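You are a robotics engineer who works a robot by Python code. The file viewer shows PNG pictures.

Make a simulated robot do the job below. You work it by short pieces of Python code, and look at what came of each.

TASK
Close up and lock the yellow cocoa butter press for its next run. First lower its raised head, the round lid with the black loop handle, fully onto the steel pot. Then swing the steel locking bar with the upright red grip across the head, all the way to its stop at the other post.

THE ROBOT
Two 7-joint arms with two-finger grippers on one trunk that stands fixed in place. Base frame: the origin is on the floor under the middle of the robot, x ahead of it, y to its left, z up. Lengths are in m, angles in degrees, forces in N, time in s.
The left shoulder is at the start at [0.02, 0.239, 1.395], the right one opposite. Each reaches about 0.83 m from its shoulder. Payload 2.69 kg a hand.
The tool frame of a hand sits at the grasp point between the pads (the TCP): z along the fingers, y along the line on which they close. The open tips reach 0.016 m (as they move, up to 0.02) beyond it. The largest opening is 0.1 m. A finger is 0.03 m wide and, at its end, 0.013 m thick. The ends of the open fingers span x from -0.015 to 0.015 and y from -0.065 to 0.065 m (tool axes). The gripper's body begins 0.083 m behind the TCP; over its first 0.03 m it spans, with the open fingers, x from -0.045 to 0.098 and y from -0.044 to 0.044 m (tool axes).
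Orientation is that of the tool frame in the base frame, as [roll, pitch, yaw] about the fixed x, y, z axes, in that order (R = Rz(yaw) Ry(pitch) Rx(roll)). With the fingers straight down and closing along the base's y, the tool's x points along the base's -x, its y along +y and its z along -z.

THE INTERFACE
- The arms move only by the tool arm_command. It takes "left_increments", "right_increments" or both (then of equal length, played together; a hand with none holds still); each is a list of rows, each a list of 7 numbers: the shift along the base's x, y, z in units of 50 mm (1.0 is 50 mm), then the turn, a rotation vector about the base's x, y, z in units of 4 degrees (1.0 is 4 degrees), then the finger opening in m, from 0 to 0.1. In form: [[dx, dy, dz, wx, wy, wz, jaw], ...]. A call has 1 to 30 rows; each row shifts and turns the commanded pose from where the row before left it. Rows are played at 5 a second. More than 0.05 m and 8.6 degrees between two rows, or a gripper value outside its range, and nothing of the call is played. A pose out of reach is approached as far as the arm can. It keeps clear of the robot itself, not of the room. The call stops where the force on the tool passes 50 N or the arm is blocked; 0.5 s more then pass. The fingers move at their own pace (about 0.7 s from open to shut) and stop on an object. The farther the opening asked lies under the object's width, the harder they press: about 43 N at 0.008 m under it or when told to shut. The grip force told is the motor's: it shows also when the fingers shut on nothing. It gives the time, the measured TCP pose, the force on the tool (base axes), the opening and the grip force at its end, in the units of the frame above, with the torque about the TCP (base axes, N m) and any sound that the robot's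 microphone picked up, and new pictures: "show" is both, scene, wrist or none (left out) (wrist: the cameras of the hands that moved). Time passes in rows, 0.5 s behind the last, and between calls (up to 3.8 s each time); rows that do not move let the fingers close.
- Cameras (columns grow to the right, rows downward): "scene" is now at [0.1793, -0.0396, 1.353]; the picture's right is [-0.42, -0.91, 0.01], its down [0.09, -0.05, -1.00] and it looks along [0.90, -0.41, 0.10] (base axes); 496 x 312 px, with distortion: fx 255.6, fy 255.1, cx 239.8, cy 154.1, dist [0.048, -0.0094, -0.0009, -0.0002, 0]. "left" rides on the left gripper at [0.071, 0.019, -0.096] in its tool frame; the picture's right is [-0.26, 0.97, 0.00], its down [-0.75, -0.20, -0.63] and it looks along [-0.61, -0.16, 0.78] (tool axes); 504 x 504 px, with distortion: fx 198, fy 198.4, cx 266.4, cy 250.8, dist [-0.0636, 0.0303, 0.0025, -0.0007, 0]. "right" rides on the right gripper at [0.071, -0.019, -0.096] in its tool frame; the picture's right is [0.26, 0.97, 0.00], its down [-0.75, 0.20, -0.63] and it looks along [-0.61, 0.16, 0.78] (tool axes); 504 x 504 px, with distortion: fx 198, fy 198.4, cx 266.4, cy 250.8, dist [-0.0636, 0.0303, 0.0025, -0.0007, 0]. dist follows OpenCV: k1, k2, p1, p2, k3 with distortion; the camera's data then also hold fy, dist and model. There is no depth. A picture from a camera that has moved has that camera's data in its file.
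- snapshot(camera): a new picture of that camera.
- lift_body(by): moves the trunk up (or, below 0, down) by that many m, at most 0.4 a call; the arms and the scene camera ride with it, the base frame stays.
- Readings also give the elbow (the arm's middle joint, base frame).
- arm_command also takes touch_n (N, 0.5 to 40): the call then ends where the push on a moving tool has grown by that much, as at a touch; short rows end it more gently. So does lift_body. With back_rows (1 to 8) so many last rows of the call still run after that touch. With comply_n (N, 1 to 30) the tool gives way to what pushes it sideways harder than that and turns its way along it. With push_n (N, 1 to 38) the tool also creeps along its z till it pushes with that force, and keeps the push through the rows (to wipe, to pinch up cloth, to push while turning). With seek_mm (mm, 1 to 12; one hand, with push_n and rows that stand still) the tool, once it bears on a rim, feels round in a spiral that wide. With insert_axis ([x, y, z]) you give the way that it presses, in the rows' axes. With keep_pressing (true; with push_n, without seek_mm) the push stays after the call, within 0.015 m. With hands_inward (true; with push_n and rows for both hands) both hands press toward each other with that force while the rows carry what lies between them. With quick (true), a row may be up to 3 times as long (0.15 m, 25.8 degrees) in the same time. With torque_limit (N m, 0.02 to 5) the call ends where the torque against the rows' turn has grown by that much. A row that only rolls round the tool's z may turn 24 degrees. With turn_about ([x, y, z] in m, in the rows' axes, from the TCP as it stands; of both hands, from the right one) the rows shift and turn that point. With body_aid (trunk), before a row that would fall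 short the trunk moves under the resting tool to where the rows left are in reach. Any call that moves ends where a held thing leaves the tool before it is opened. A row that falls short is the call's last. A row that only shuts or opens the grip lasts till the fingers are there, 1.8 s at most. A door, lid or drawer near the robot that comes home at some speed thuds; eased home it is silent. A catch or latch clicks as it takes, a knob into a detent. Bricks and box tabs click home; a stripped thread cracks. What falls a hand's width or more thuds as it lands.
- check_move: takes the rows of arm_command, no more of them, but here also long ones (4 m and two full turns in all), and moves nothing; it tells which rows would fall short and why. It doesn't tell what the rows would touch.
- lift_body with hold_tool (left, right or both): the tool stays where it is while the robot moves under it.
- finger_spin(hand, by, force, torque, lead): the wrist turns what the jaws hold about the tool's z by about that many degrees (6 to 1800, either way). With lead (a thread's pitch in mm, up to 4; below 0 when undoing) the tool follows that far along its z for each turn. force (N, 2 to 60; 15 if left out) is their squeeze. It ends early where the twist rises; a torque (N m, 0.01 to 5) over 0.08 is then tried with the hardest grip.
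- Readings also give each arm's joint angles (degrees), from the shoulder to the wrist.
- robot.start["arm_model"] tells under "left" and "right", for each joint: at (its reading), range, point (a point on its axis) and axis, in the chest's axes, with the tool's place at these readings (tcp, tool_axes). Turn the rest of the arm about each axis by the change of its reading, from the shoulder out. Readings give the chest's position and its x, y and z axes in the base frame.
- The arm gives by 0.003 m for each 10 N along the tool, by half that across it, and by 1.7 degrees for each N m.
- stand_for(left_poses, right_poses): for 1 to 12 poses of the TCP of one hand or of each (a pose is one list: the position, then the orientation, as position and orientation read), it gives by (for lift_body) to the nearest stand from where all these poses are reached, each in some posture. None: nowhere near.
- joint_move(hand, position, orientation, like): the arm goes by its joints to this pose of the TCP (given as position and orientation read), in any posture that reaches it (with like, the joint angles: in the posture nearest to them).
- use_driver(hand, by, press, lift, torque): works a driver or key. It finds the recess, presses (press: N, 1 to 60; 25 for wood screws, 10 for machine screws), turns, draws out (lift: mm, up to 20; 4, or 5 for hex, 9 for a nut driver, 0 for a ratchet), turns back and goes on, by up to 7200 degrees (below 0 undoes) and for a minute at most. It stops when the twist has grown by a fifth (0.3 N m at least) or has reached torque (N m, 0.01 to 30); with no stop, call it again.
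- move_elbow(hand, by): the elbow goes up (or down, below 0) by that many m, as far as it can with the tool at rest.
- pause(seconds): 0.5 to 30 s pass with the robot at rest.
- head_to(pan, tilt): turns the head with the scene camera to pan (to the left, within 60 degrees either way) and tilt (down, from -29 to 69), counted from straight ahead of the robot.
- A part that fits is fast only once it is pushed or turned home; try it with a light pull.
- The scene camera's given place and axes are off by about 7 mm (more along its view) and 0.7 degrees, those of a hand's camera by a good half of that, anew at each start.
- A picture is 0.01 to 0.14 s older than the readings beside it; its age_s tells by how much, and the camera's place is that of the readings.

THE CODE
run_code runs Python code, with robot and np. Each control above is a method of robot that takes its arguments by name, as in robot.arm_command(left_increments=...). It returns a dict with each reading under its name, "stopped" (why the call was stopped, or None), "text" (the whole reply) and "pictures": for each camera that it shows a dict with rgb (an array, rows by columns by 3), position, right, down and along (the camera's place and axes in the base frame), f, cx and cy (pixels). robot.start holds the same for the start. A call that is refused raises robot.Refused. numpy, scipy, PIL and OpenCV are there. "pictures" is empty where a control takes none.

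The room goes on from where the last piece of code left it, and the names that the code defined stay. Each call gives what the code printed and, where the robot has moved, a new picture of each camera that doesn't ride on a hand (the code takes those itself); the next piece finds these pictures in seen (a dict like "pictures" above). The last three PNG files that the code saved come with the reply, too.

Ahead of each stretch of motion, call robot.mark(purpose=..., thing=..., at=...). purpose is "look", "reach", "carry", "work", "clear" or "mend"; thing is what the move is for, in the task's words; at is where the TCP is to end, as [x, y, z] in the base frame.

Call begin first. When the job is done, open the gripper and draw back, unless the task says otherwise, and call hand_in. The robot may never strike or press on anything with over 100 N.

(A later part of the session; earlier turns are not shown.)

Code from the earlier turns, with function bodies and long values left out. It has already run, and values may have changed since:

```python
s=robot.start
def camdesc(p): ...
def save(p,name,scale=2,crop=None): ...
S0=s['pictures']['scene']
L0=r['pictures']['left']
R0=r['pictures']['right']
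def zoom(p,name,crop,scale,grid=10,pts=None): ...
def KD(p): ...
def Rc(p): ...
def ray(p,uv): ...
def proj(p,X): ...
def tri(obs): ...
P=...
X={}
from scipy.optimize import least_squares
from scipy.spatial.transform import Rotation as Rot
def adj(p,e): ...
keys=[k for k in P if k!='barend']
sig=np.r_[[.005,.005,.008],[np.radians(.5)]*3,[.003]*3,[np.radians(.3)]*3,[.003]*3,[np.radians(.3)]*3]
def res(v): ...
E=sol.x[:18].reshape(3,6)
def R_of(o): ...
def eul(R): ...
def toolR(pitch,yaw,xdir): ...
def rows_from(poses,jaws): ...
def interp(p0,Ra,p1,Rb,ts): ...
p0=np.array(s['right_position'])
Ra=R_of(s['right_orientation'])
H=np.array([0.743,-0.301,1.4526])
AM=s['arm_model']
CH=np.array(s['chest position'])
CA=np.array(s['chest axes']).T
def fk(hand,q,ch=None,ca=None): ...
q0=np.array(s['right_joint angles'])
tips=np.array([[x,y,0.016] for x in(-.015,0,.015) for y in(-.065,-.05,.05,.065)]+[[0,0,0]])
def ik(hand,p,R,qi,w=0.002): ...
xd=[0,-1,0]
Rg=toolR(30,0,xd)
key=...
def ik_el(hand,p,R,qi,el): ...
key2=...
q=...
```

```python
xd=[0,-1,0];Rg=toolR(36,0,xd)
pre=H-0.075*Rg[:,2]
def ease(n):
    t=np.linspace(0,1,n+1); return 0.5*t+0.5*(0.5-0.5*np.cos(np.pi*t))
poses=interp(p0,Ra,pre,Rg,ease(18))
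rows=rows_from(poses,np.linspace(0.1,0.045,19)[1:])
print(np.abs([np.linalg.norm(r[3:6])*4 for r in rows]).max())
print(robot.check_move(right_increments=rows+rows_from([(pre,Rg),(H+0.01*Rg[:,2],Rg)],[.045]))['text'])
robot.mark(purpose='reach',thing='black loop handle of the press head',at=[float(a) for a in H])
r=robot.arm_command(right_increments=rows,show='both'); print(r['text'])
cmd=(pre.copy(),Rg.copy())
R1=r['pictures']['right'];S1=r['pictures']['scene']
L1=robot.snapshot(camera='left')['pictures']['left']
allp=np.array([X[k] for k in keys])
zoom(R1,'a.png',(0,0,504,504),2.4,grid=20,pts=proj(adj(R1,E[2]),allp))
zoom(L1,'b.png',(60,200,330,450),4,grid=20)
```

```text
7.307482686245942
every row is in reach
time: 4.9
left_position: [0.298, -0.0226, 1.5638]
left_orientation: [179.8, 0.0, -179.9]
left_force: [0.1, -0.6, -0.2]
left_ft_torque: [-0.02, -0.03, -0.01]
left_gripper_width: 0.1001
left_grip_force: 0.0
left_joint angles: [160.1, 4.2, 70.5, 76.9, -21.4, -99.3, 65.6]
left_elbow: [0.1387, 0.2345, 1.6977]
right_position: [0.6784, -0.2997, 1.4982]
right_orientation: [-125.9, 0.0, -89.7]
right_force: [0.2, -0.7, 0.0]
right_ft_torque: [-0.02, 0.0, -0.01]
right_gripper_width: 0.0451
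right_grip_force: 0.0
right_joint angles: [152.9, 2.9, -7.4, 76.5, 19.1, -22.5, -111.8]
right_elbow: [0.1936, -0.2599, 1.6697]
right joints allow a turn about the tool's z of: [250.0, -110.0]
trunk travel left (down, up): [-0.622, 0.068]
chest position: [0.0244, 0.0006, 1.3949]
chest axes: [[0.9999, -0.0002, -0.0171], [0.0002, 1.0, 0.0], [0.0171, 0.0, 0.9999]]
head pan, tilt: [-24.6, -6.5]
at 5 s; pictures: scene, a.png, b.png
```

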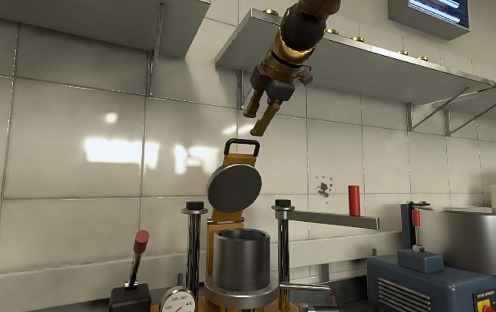

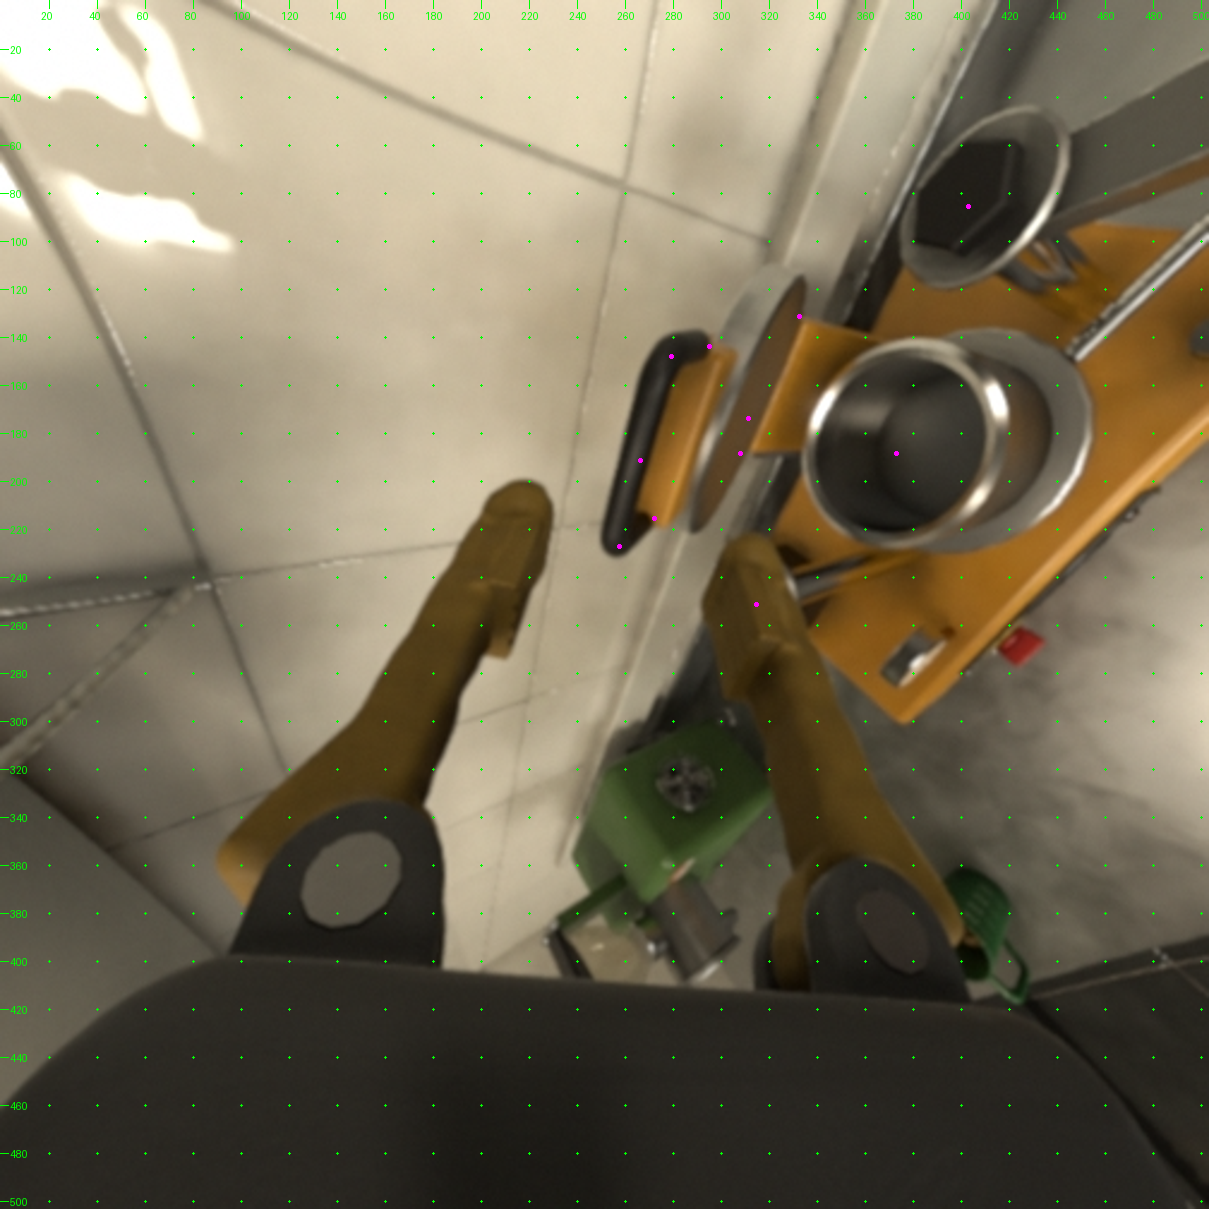

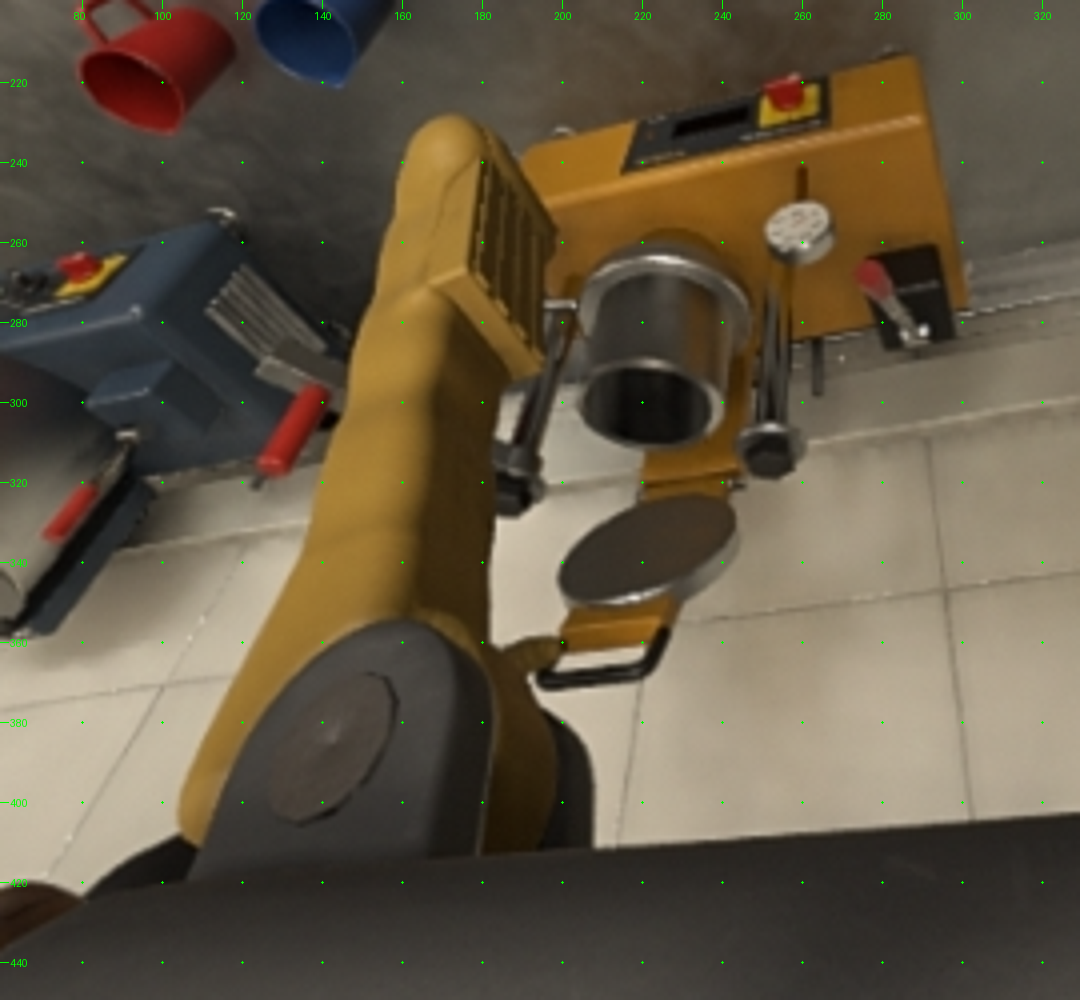

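```python
zoom(R1,'a.png',(240,30,460,245),6,grid=10)
zoom(S1,'b.png',(195,70,305,235),7,grid=10,pts=proj(adj(S1,E[0]),np.array(r['right_position'])+np.array([[0,y,0.016] for y in(-.029,.029)])@R_of(r['right_orientation']).T))
a,b,_=fk('right',r['right_joint angles'],np.array(r['chest position'])); print(a,eul(b))
print(camdesc(R1))
```

```text
[ 0.6545 -0.2989  1.5092] [-124.9141   -0.0062  -89.7066]
{'position': array([ 0.613 , -0.3688,  1.5697]), 'right': array([-0.566 , -0.2614, -0.7818]), 'down': array([-0.632 ,  0.7466,  0.2079]), 'along': array([ 0.5293,  0.6118, -0.5876]), 'f': 198.0, 'cx': 266.4, 'cy': 250.8, 'fy': 198.4, 'dist': array([-0.0636,  0.0303,  0.0025, -0.0007,  0.    ]), 'model': 'radial', 'age_s': 0.022}
at 5 s; pictures: a.png, b.png
```

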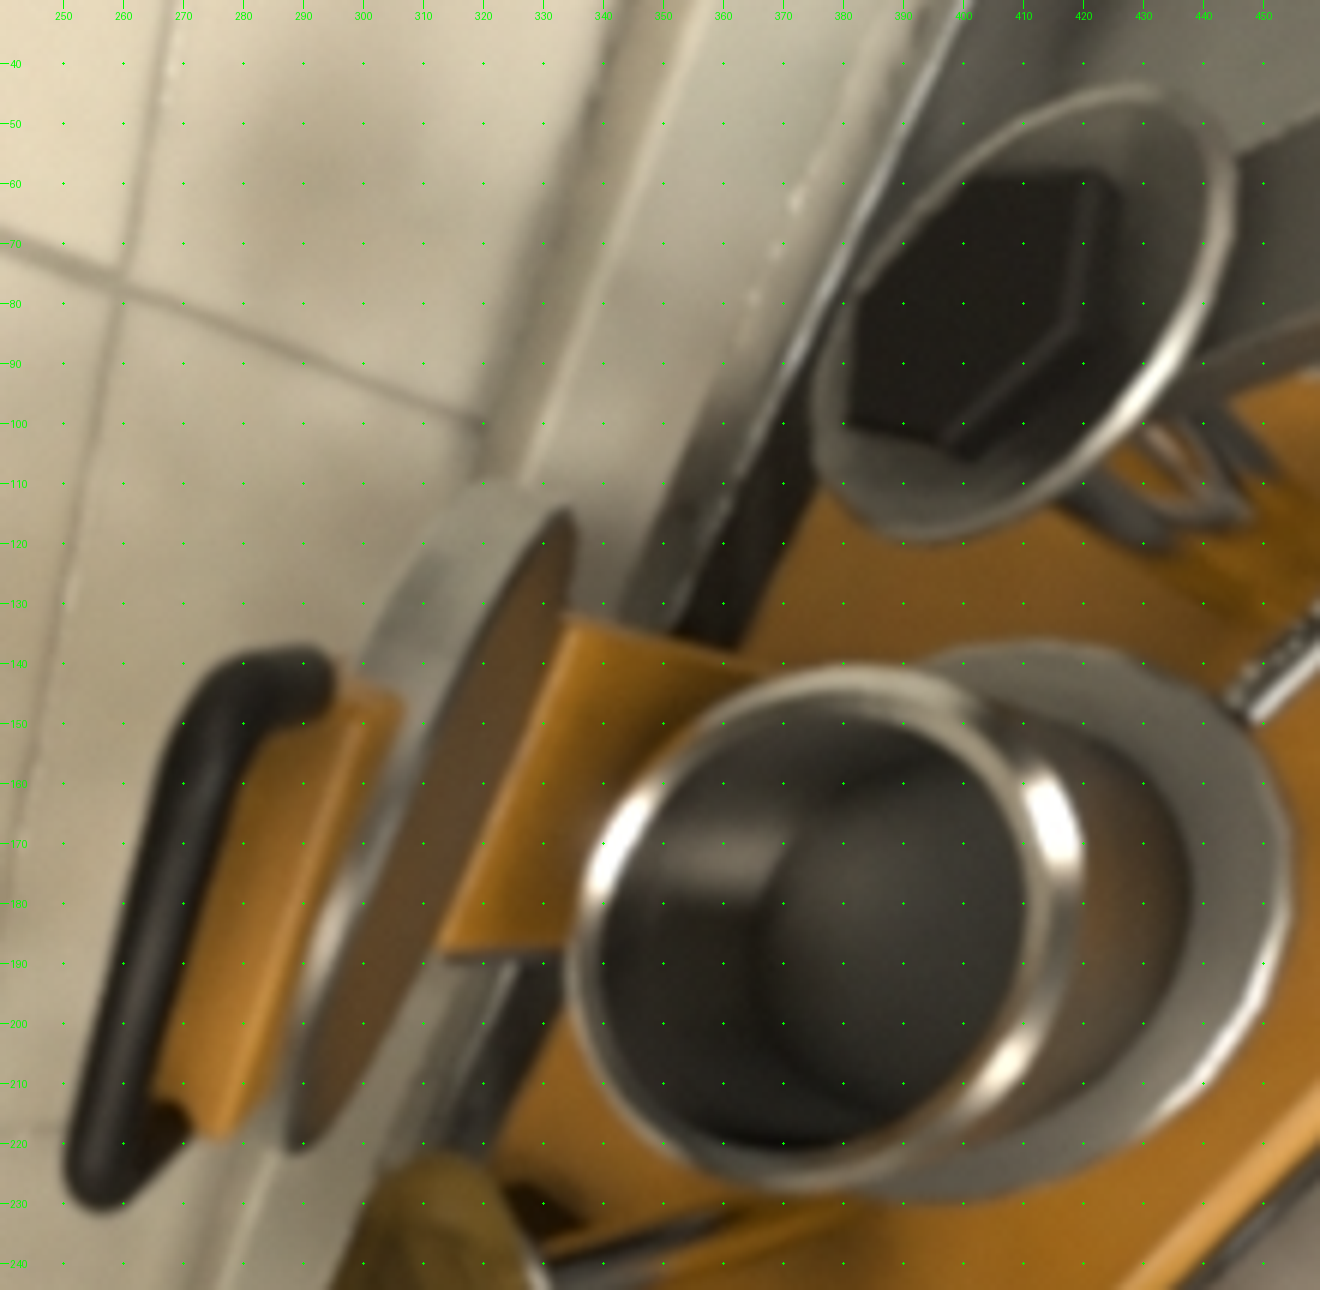

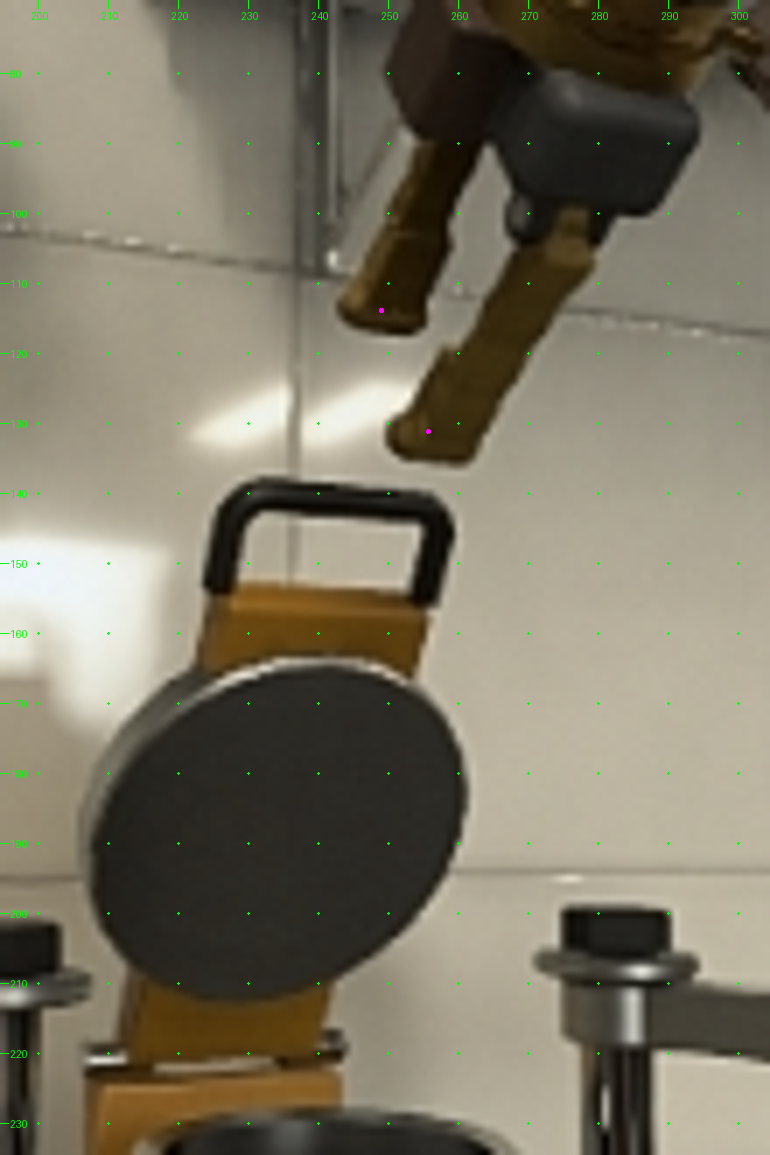

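```python
P1={'hL':(255.5,226),'hR':(276,144),'postR':(400,80.5),'pot':(373.5,186),'legR':(290,143),'legL':(267,217)}
edges_lid={0:[(261,183),(257,172),(248,165),(238,164),(226,167),(216,175),(209,186),(207.7,195),(212,206),(220,211),(229,212.3),(242,209.5),(252,202),(258.5,193)],
1:[(244,329),(240,324),(232,322.5),(220,325),(210,330),(202,337),(199.7,343),(203,348),(211,349),(222,346.7),(232,342.5),(241,335.5)],
2:[(234.3,317),(238,312),(247,309.5),(260,310.5),(270,315),(276,320.5),(277.5,325),(273,330),(264,331),(252,329),(242,325),(236,320.5)],
3:[(333,114),(335.5,120),(333,132),(326,152),(318,174),(310,193),(300,211),(291,221),(288.5,215),(294,195),(303,172),(313,148),(324,125)]}
edges_pot={3:[(333.7,190),(340,168),(355,150),(380,140.3),(400,143.5),(415,158),(420,175),(416,198),(403,216),(375,228),(355,224.5),(340,211)]}
def res(v):
    e=v[:18]; n=len(keys); Xs=v[18:18+3*n].reshape(-1,3); r_=[e/sig]
    lc=v[-9:-6];ang,rad,yw=v[-6:-3];pr=v[-3];r_.append(v[-2:])
    cams=[adj(S0,e[:6]),adj(L0,e[6:12]),adj(R0,e[12:]),adj(R1,e[12:])]
    for i in range(3): r_.append(((proj(cams[i],Xs)-np.array([P[k][i] for k in keys]))/0.5).ravel())
    for k,uv in P1.items(): r_.append((proj(cams[3],Xs[keys.index(k)])[0]-uv)/1.2)
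    nrm=Rot.from_euler('z',yw).apply([np.sin(ang),0,np.cos(ang)]);u=Rot.from_euler('z',yw).apply([0,1,0]);w=np.cross(nrm,u)
    th=np.linspace(0,2*np.pi,181)
    def dists(C,cam,pts):
        q=proj(cam,C);a=q[:-1];d=q[1:]-a;out=[]
        for pt in pts:
            t=np.clip(((pt-a)*d).sum(1)/(d*d).sum(1),0,1);df=a+d*t[:,None]-pt;j=np.argmin((df**2).sum(1))
            out.append((d[j,0]*df[j,1]-d[j,1]*df[j,0])/np.linalg.norm(d[j]))
        return np.array(out)
    C=lc+rad*(np.outer(np.cos(th),u)+np.outer(np.sin(th),w))
    for i,pts in edges_lid.items(): r_.append(dists(C,cams[i],np.array(pts,float))/0.7)
    C=Xs[keys.index('pot')]+pr*np.c_[np.cos(th),np.sin(th),0*th]
    r_.append(dists(C,cams[3],np.array(edges_pot[3],float))/0.8)
    return np.concatenate(r_)
v0=np.r_[E.ravel(),np.array([X[k] for k in keys]).ravel(),X['lid'],np.radians(63),0.07,0,0.065,0,0]
sol=least_squares(res,v0,x_scale=0.01,max_nfev=40)
E=sol.x[:18].reshape(3,6); print(E[:,:3],np.degrees(E[:,3:]),np.sqrt(np.mean(sol.fun**2)))
for k,x in zip(keys,sol.x[18:-9].reshape(-1,3)): X[k]=x; print(k,x)
print(sol.x[-9:-6],np.degrees(sol.x[-6]),sol.x[-5],np.degrees(sol.x[-4]),sol.x[-3])
```

```text
[[-0.0003 -0.0036  0.0025]
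 [-0.0001  0.0015  0.0017]
 [ 0.002   0.0013 -0.0004]] [[ 0.5601 -0.4071 -0.2192]
 [-0.3183  0.2411  0.0311]
 [ 0.2452 -0.1047  0.2201]] 0.6508988514318592
hL [ 0.74   -0.2621  1.4553]
hR [ 0.7406 -0.3398  1.4563]
hM [ 0.7419 -0.3003  1.4558]
legL [ 0.7565 -0.2606  1.424 ]
legR [ 0.7567 -0.3402  1.4243]
pinL [ 0.8505 -0.2472  1.2543]
pinR [ 0.8478 -0.3517  1.2539]
postL [ 0.7444 -0.1858  1.3114]
postR [ 0.7458 -0.4153  1.311 ]
gripT [ 0.5966 -0.4993  1.3525]
gripB [ 0.5993 -0.5022  1.29  ]
pot [ 0.7459 -0.2999  1.2338]
lid [ 0.7899 -0.3001  1.3409]
[ 0.7869 -0.3005  1.3379] 60.446052222081015 0.0720333402610643 0.7806737142138118 0.06670931953942028
at 5 s; pictures: none, as the robot has not moved
```

```python
p=robot.snapshot(camera='right'); print(p['text']); print(camdesc(p['pictures']['right']))
camoff=R_of(r['right_orientation']).T@(R1['position']-np.array(r['right_position'])); camrot=R_of(r['right_orientation']).T@Rc(R1); print(camoff)
def now():
    p=robot.snapshot(camera='right')['pictures']['right']; R=Rc(p)@camrot.T
    return p['position']-R@camoff,R
a,b=now();print(a,eul(b),cmd[0],eul(cmd[1]))
```

```text
taken
{'position': array([ 0.613 , -0.3688,  1.5697]), 'right': array([-0.566 , -0.2614, -0.7818]), 'down': array([-0.632 ,  0.7466,  0.2079]), 'along': array([ 0.5293,  0.6118, -0.5876]), 'f': 198.0, 'cx': 266.4, 'cy': 250.8, 'fy': 198.4, 'dist': array([-0.0636,  0.0303,  0.0025, -0.0007,  0.    ]), 'model': 'radial', 'age_s': 0.022}
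[ 0.0688 -0.0194 -0.0952]
[ 0.6784 -0.2997  1.4982] [-125.9    0.   -89.7] [ 0.6823 -0.301   1.4967] [-126.    0.  -90.]
at 5 s; pictures: none, as the robot has not moved
```

```python
H=np.array([0.741,-0.3005,1.456])
pc,Rcur=np.array(r['right_position']),R_of(r['right_orientation'])
Rg=toolR(38,0,xd)
poses=interp(pc,Rcur,H,Rg,ease(7))
rows=rows_from(poses,np.linspace(0.045,0.03,8)[1:])
print(robot.check_move(right_increments=rows)['text'])
robot.mark(purpose='reach',thing='black loop handle of the press head',at=[float(a) for a in H])
r=robot.arm_command(right_increments=rows,show='both')
def rep(r):
    for l in r['text'].split('\n'):
        if not l.startswith(('left_','chest','head','trunk')): print(l)
rep(r)
R2=r['pictures']['right']
zoom(R2,'a.png',(140,100,400,360),4,grid=20,pts=proj(adj(R2,E[2]),np.array([X['hL'],X['hR'],r['right_position']])))
```

```text
every row is in reach
time: 7.0
right_position: [0.7426, -0.3008, 1.4566]
right_orientation: [-128.3, -0.1, -90.4]
right_force: [-0.4, 0.6, 0.5]
right_ft_torque: [0.02, 0.0, 0.01]
right_gripper_width: 0.0293
right_grip_force: 0.1
right_joint angles: [137.3, 1.6, -10.4, 57.1, 21.4, -29.1, -109.4]
right_elbow: [0.2598, -0.2527, 1.6119]
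right joints allow a turn about the tool's z of: [290.0, -90.0]
at 7 s; pictures: scene, a.png
```

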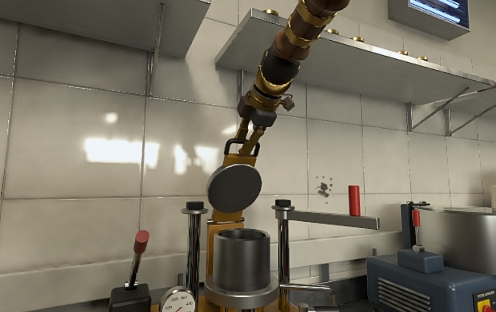

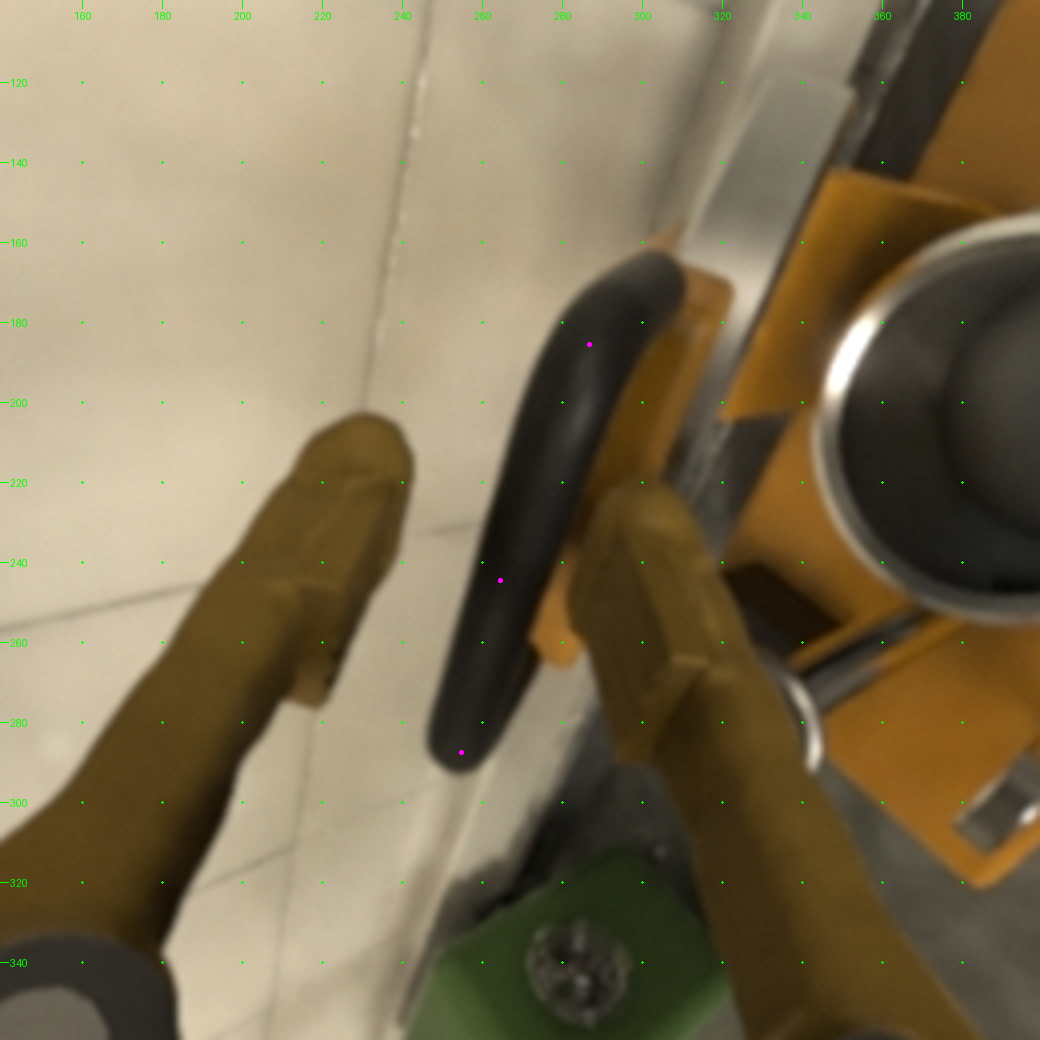

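```python
HG=np.array([0.850,-0.3008,1.2535])
G0=np.array(r['right_position']);RG0=R_of(r['right_orientation'])
def head_pose(a):
    Ry=Rot.from_euler('y',-a,degrees=True).as_matrix()
    return HG+Ry@(G0-HG), Rot.from_euler('y',-a*0.52,degrees=True).as_matrix()@RG0
JH=0.006
r=robot.arm_command(right_increments=[[0,0,0,0,0,0,JH]]); rep(r)
robot.mark(purpose='work',thing='press head',at=[float(a) for a in head_pose(62)[0]])
ang=0
if np.linalg.norm(r['right_force'])<20 and r['right_gripper_width']>0.007:
    A=[0,1.2,3.2]+list(np.arange(5.5,21,2.5))
    r=robot.arm_command(right_increments=rows_from([head_pose(a) for a in A],[JH]*30),show='wrist'); rep(r); ang=A[-1]
    print(ang,head_pose(ang)[0])
    R2=r['pictures']['right']; zoom(R2,'a.png',(0,0,504,504),2,grid=0)
```

```text
time: 7.8
right_position: [0.7421, -0.3015, 1.4566]
right_orientation: [-128.3, 0.0, -90.3]
right_force: [-3.2, -1.3, -3.1]
right_mean force: [-1.06, 0.2, -1.43]
right_ft_torque: [0.07, 0.01, -0.06]
right_gripper_width: 0.0068
right_grip_force: 1.8
right_joint angles: [137.4, 1.7, -10.2, 57.3, 21.4, -29.0, -109.6]
right_elbow: [0.2569, -0.2509, 1.6145]
right joints allow a turn about the tool's z of: [290.0, -90.0]
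at 8 s; pictures: scene
```

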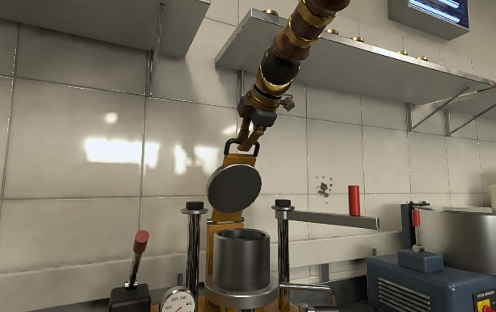

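```python
JH=0.002
robot.mark(purpose='reach',thing='black loop handle of the press head',at=[float(a) for a in G0])
r=robot.arm_command(right_increments=[[0,0,0,0,0,0,JH]],show='wrist'); rep(r)
R2=r['pictures']['right']
zoom(R2,'a.png',(140,100,400,360),4,grid=0)
```

```text
time: 8.8
right_position: [0.7431, -0.3016, 1.4538]
right_orientation: [-128.3, 0.2, -90.0]
right_force: [-3.2, 1.7, -0.2]
right_mean force: [-2.42, 0.41, -1.46]
right_ft_torque: [0.01, 0.01, 0.03]
right_gripper_width: 0.0028
right_grip_force: 17.2
right_joint angles: [137.3, 1.9, -9.9, 57.3, 21.5, -28.9, -109.9]
right_elbow: [0.2592, -0.2555, 1.6096]
right joints allow a turn about the tool's z of: [290.0, -90.0]
at 9 s; pictures: scene, a.png
```

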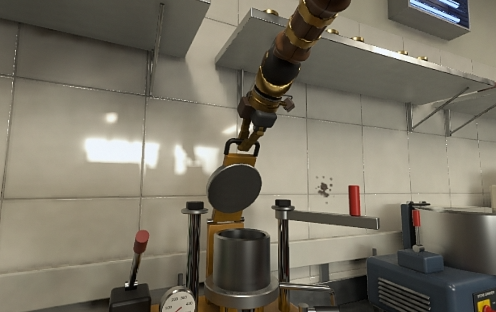

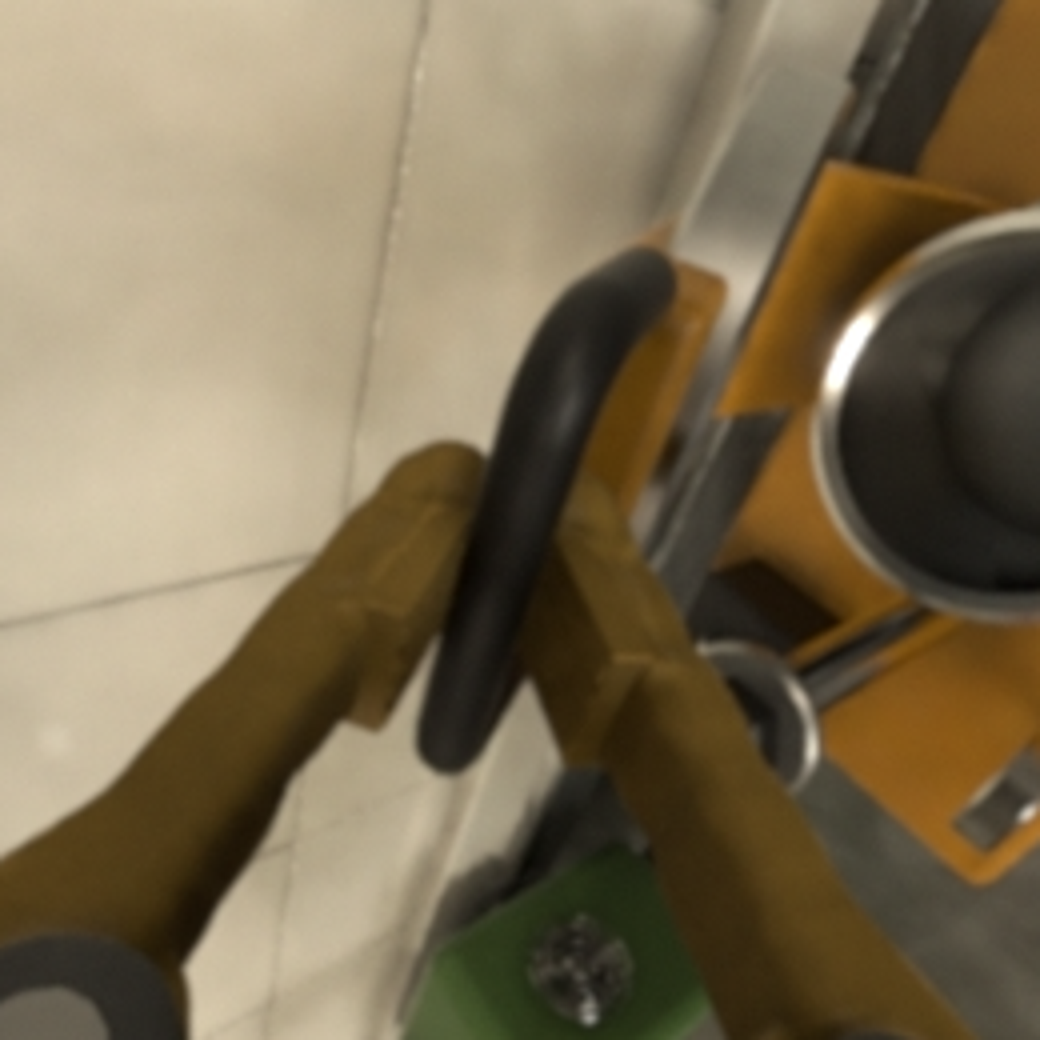

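```python
G0=np.array([0.7426,-0.3012,1.455])
robot.mark(purpose='work',thing='press head',at=[float(a) for a in head_pose(62)[0]])
A=[0,1.2,3.2]+list(np.arange(5.5,21,2.5))
r=robot.arm_command(right_increments=rows_from([head_pose(a) for a in A],[JH]*30)); rep(r); ang=A[-1]
print(ang,head_pose(ang)[0])
if r['stopped'] is None and np.linalg.norm(r['right_force'])<22 and r['right_grip_force']>8:
    A=list(np.arange(20.5,51,2.5))+[52.5,54]
    r=robot.arm_command(right_increments=rows_from([head_pose(a) for a in A],[JH]*30)); rep(r); ang=A[-1]
    print(ang,head_pose(ang)[0])
R3=robot.snapshot(camera='right')['pictures']['right']; zoom(R3,'a.png',(0,0,504,504),2,grid=0)
S3=robot.snapshot(camera='scene')['pictures']['scene']; zoom(S3,'b.png',(170,125,390,312),5,grid=0)
```

```text
time: 11.2
right_position: [0.6827, -0.3012, 1.4029]
right_orientation: [-117.4, 0.0, -90.2]
right_force: [4.6, 0.4, 0.4]
right_ft_torque: [0.01, -0.05, -0.02]
right_gripper_width: 0.0019
right_grip_force: 17.0
right_joint angles: [148.5, 13.8, 3.5, 93.0, 17.1, 8.4, -120.9]
right_elbow: [0.2121, -0.3123, 1.6472]
right joints allow a turn about the tool's z of: [360.0, -160.0]
20.5 [ 0.6788 -0.3012  1.4046]
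time: 14.5
right_position: [0.6294, -0.2996, 1.2846]
right_orientation: [-99.9, 0.2, -90.2]
right_force: [7.9, -0.2, -0.4]
right_ft_torque: [-0.02, -0.02, 0.06]
right_gripper_width: 0.0009
right_grip_force: 16.3
right_joint angles: [131.4, 34.3, 15.8, 112.7, -9.5, 55.4, -121.0]
right_elbow: [0.2434, -0.4141, 1.5522]
right joints allow a turn about the tool's z of: [360.0, -110.0]
54 [ 0.6239 -0.3012  1.2851]
at 14 s; pictures: scene, a.png, b.png
```

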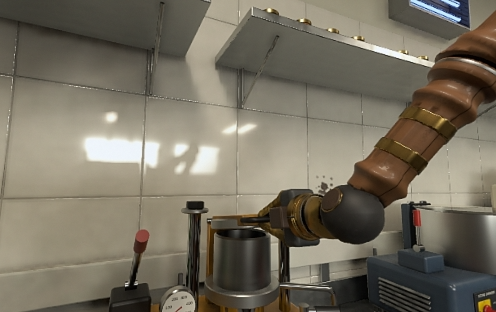

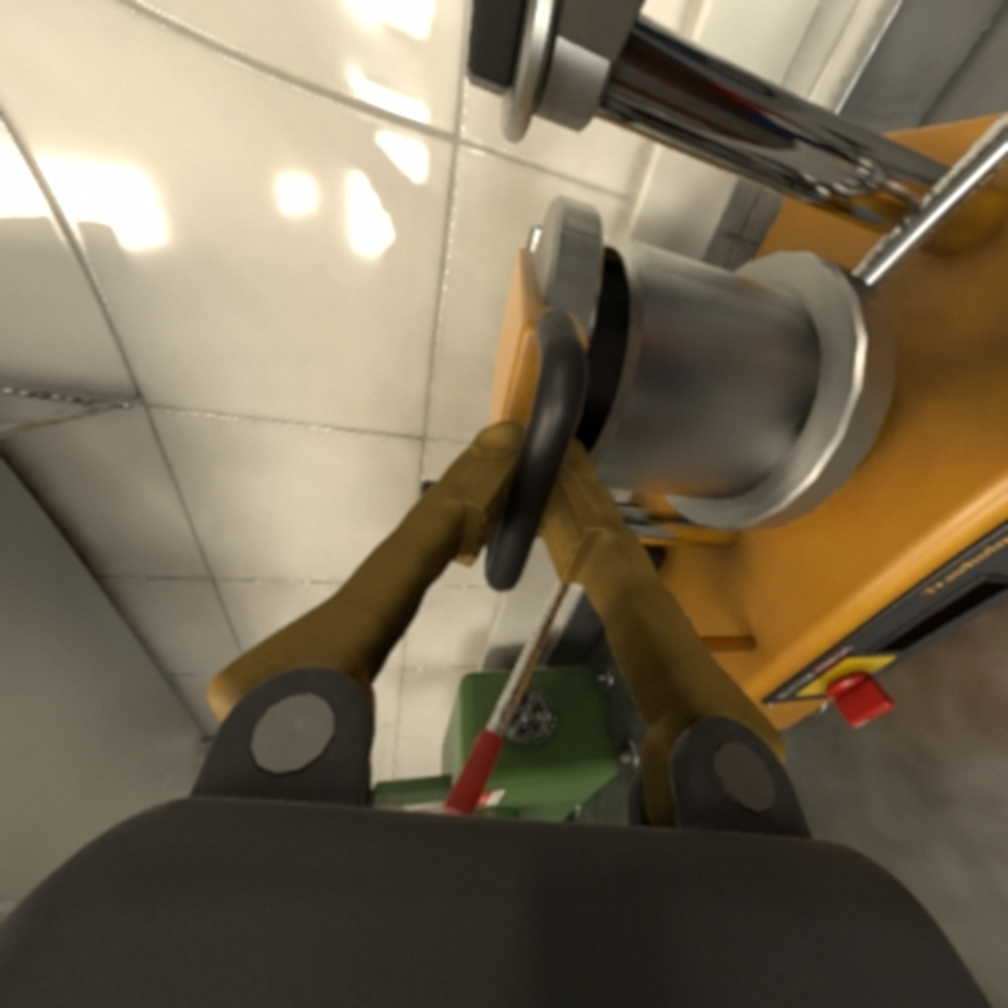

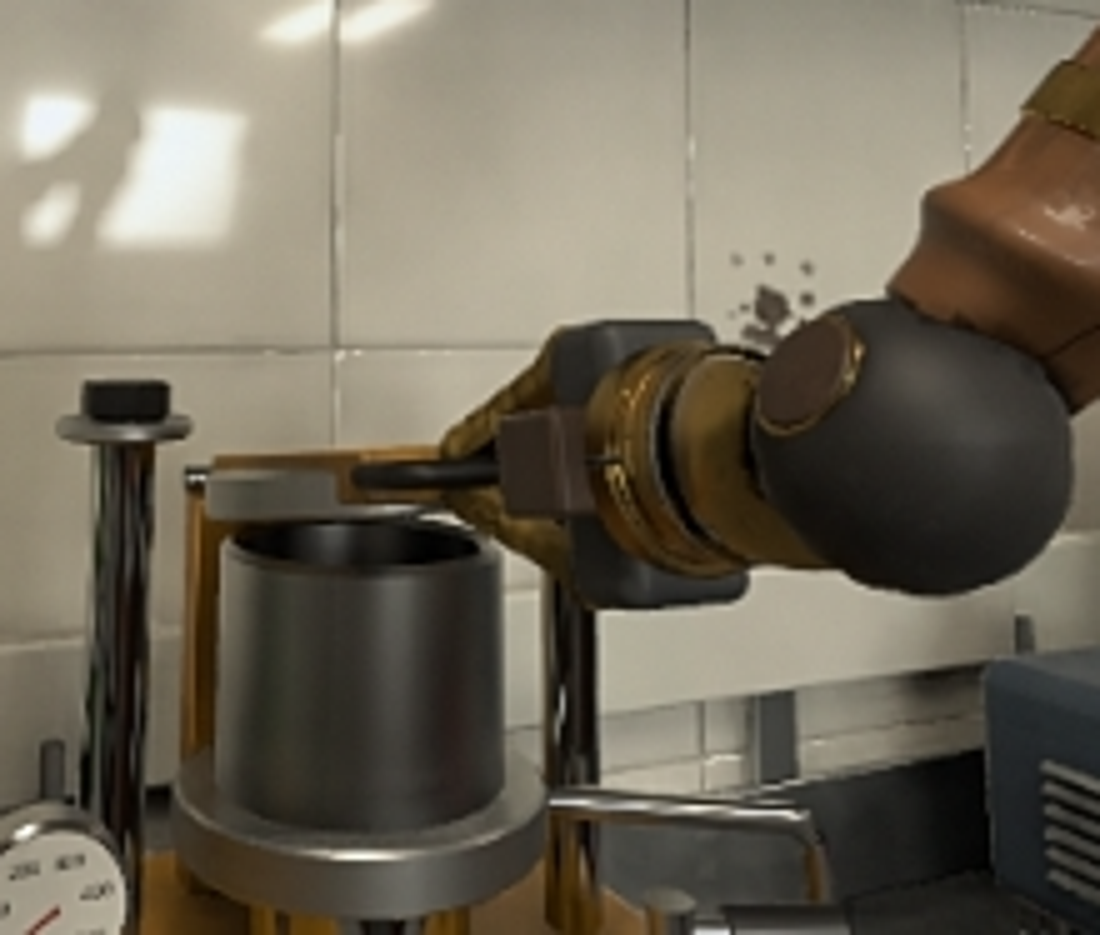

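```python
A=np.arange(54,66.1,0.8)
poses=[head_pose(a) for a in A]
poses=[(p+np.array([0.0025*min(1,i/4),0,0]),R) for i,(p,R) in enumerate(poses)]
robot.mark(purpose='work',thing='press head onto the steel pot',at=[0.626,-0.300,1.252])
r=robot.arm_command(right_increments=rows_from(poses,[JH]*30),touch_n=9); rep(r)
R3=robot.snapshot(camera='right')['pictures']['right']; zoom(R3,'a.png',(180,0,480,320),3.5,grid=0)
S3=robot.snapshot(camera='scene')['pictures']['scene']; zoom(S3,'b.png',(170,175,320,312),7,grid=0)
```

```text
time: 17.6
right_position: [0.628, -0.3013, 1.2555]
right_orientation: [-94.8, 0.0, -90.0]
right_force: [6.7, -0.9, 0.6]
right_ft_torque: [-0.1, 0.04, 0.05]
right_gripper_width: 0.0009
right_grip_force: 16.5
right_joint angles: [123.0, 34.8, 17.5, 110.7, -16.4, 64.5, -118.6]
right_elbow: [0.2608, -0.4169, 1.5191]
right joints allow a turn about the tool's z of: [360.0, -110.0]
stopped in row 13 (right hand): the force on the tool changed by as much as was asked; the commanded pose now lies on the row's line, as far along as the tool got
at 18 s; pictures: scene, a.png, b.png
```

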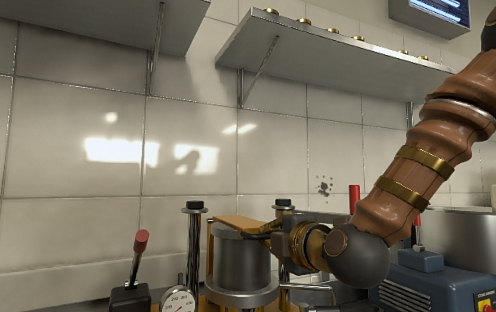

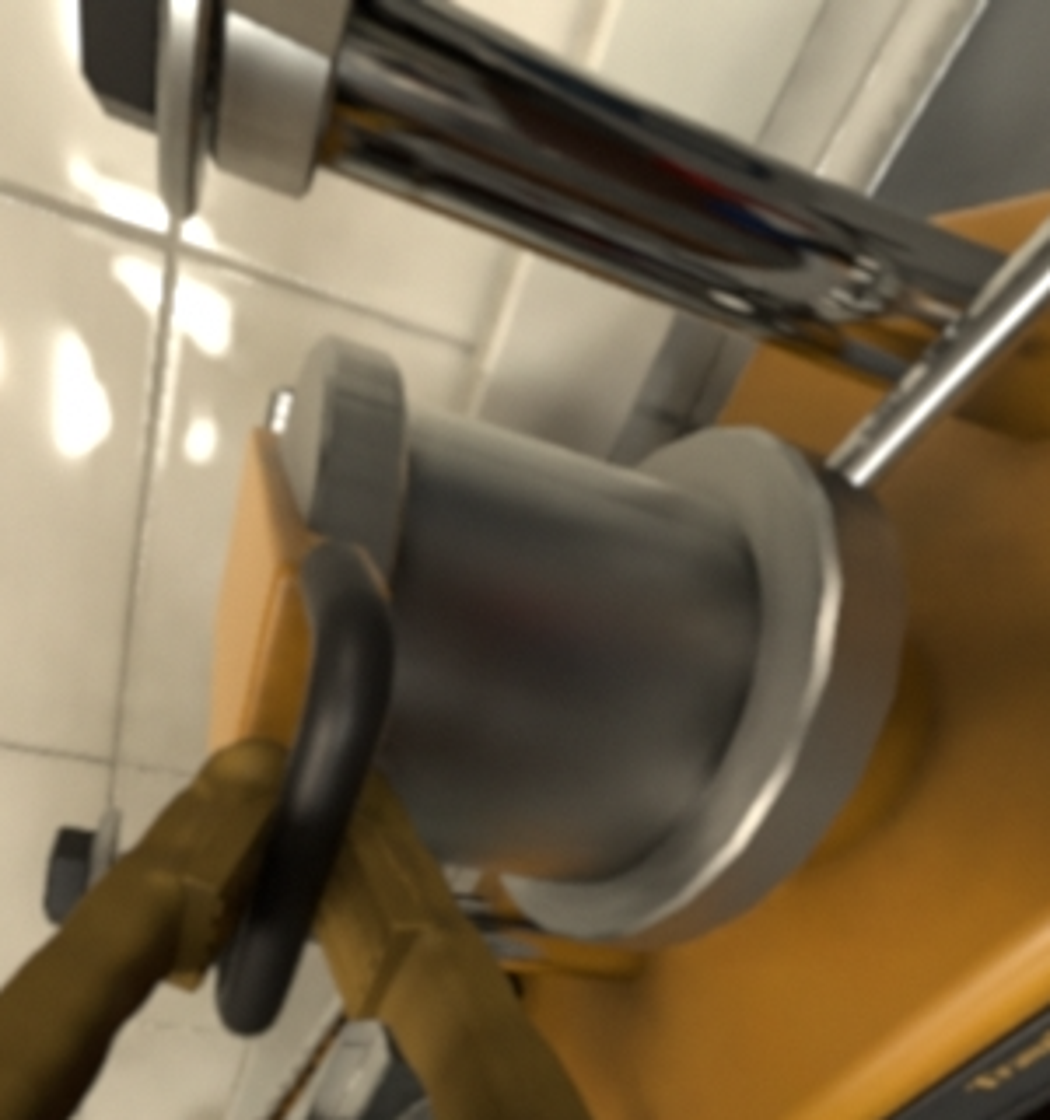

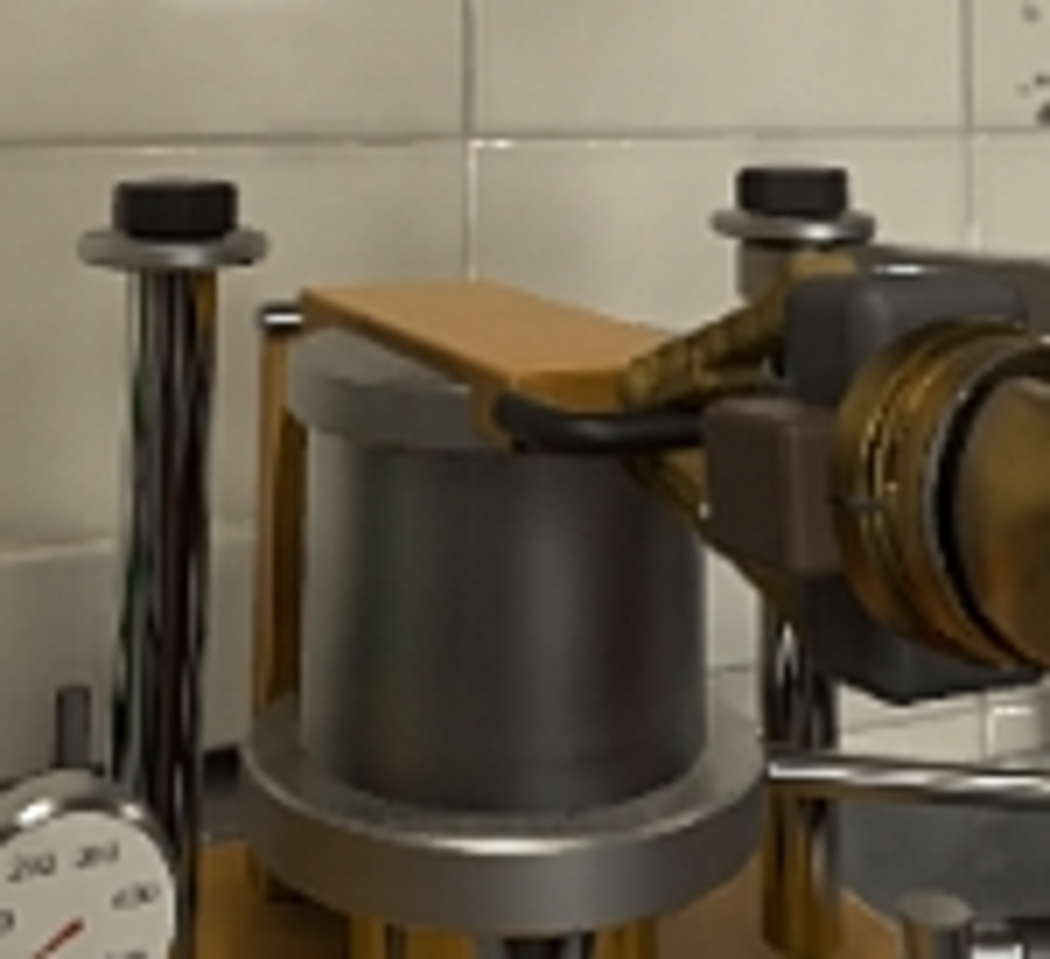

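```python
pc,Rcur=np.array(r['right_position']),R_of(r['right_orientation'])
back=pc-0.048*Rcur[:,2]
GR=np.array([0.5978,-0.5005,1.329]);Rb=toolR(14,24,[0,0,1]);preb=GR-0.085*Rb[:,2]
rows1=[[0,0,0,0,0,0,0.03]]+rows_from(interp(pc,Rcur,back,Rcur,[0,.15,.42,.72,1]),[0.035]*4)
def bez(ps,t):
    ps=[np.array(p,float) for p in ps]
    while len(ps)>1: ps=[a+(b-a)*t for a,b in zip(ps[:-1],ps[1:])]
    return ps[0]
ts=ease(16)
poses=[(bez([back,[0.53,-0.32,1.29],[0.50,-0.47,1.352],preb],t),R) for t,(_,R) in zip(ts,interp(back,Rcur,preb,Rb,ts))]
rows2=rows_from(poses,np.linspace(0.035,0.055,17)[1:])
chk=rows_from([(preb,Rb),(GR,Rb),(np.array([0.578,-0.38,1.329]),toolR(14,16,[0,0,1])),(np.array([0.65,-0.275,1.329]),toolR(14,5,[0,0,1])),(np.array([0.76,-0.245,1.329]),toolR(14,-4,[0,0,1]))],[.05]*4)
print(robot.check_move(right_increments=rows1+rows2+chk)['text'], max(np.linalg.norm(x[3:6])*4 for x in rows2))
robot.mark(purpose='clear',thing='black loop handle of the press head',at=[float(a) for a in back])
r=robot.arm_command(right_increments=rows1,show='both'); rep(r)
R4=r['pictures']['right'];S4=r['pictures']['scene']
zoom(R4,'a.png',(0,0,504,504),2,grid=0);zoom(S4,'b.png',(170,175,320,312),6,grid=0)
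```

```text
every row is in reach 7.727908301636581
time: 19.8
right_position: [0.5758, -0.2991, 1.2581]
right_orientation: [-94.9, 0.4, -90.1]
right_force: [0.5, -0.9, -0.2]
right_ft_torque: [-0.02, 0.0, -0.02]
right_gripper_width: 0.0346
right_grip_force: 0.0
right_joint angles: [127.0, 38.3, 14.3, 121.6, -18.0, 70.9, -121.1]
right_elbow: [0.242, -0.4334, 1.5297]
right joints allow a turn about the tool's z of: [360.0, -110.0]
at 20 s; pictures: scene, a.png, b.png
```

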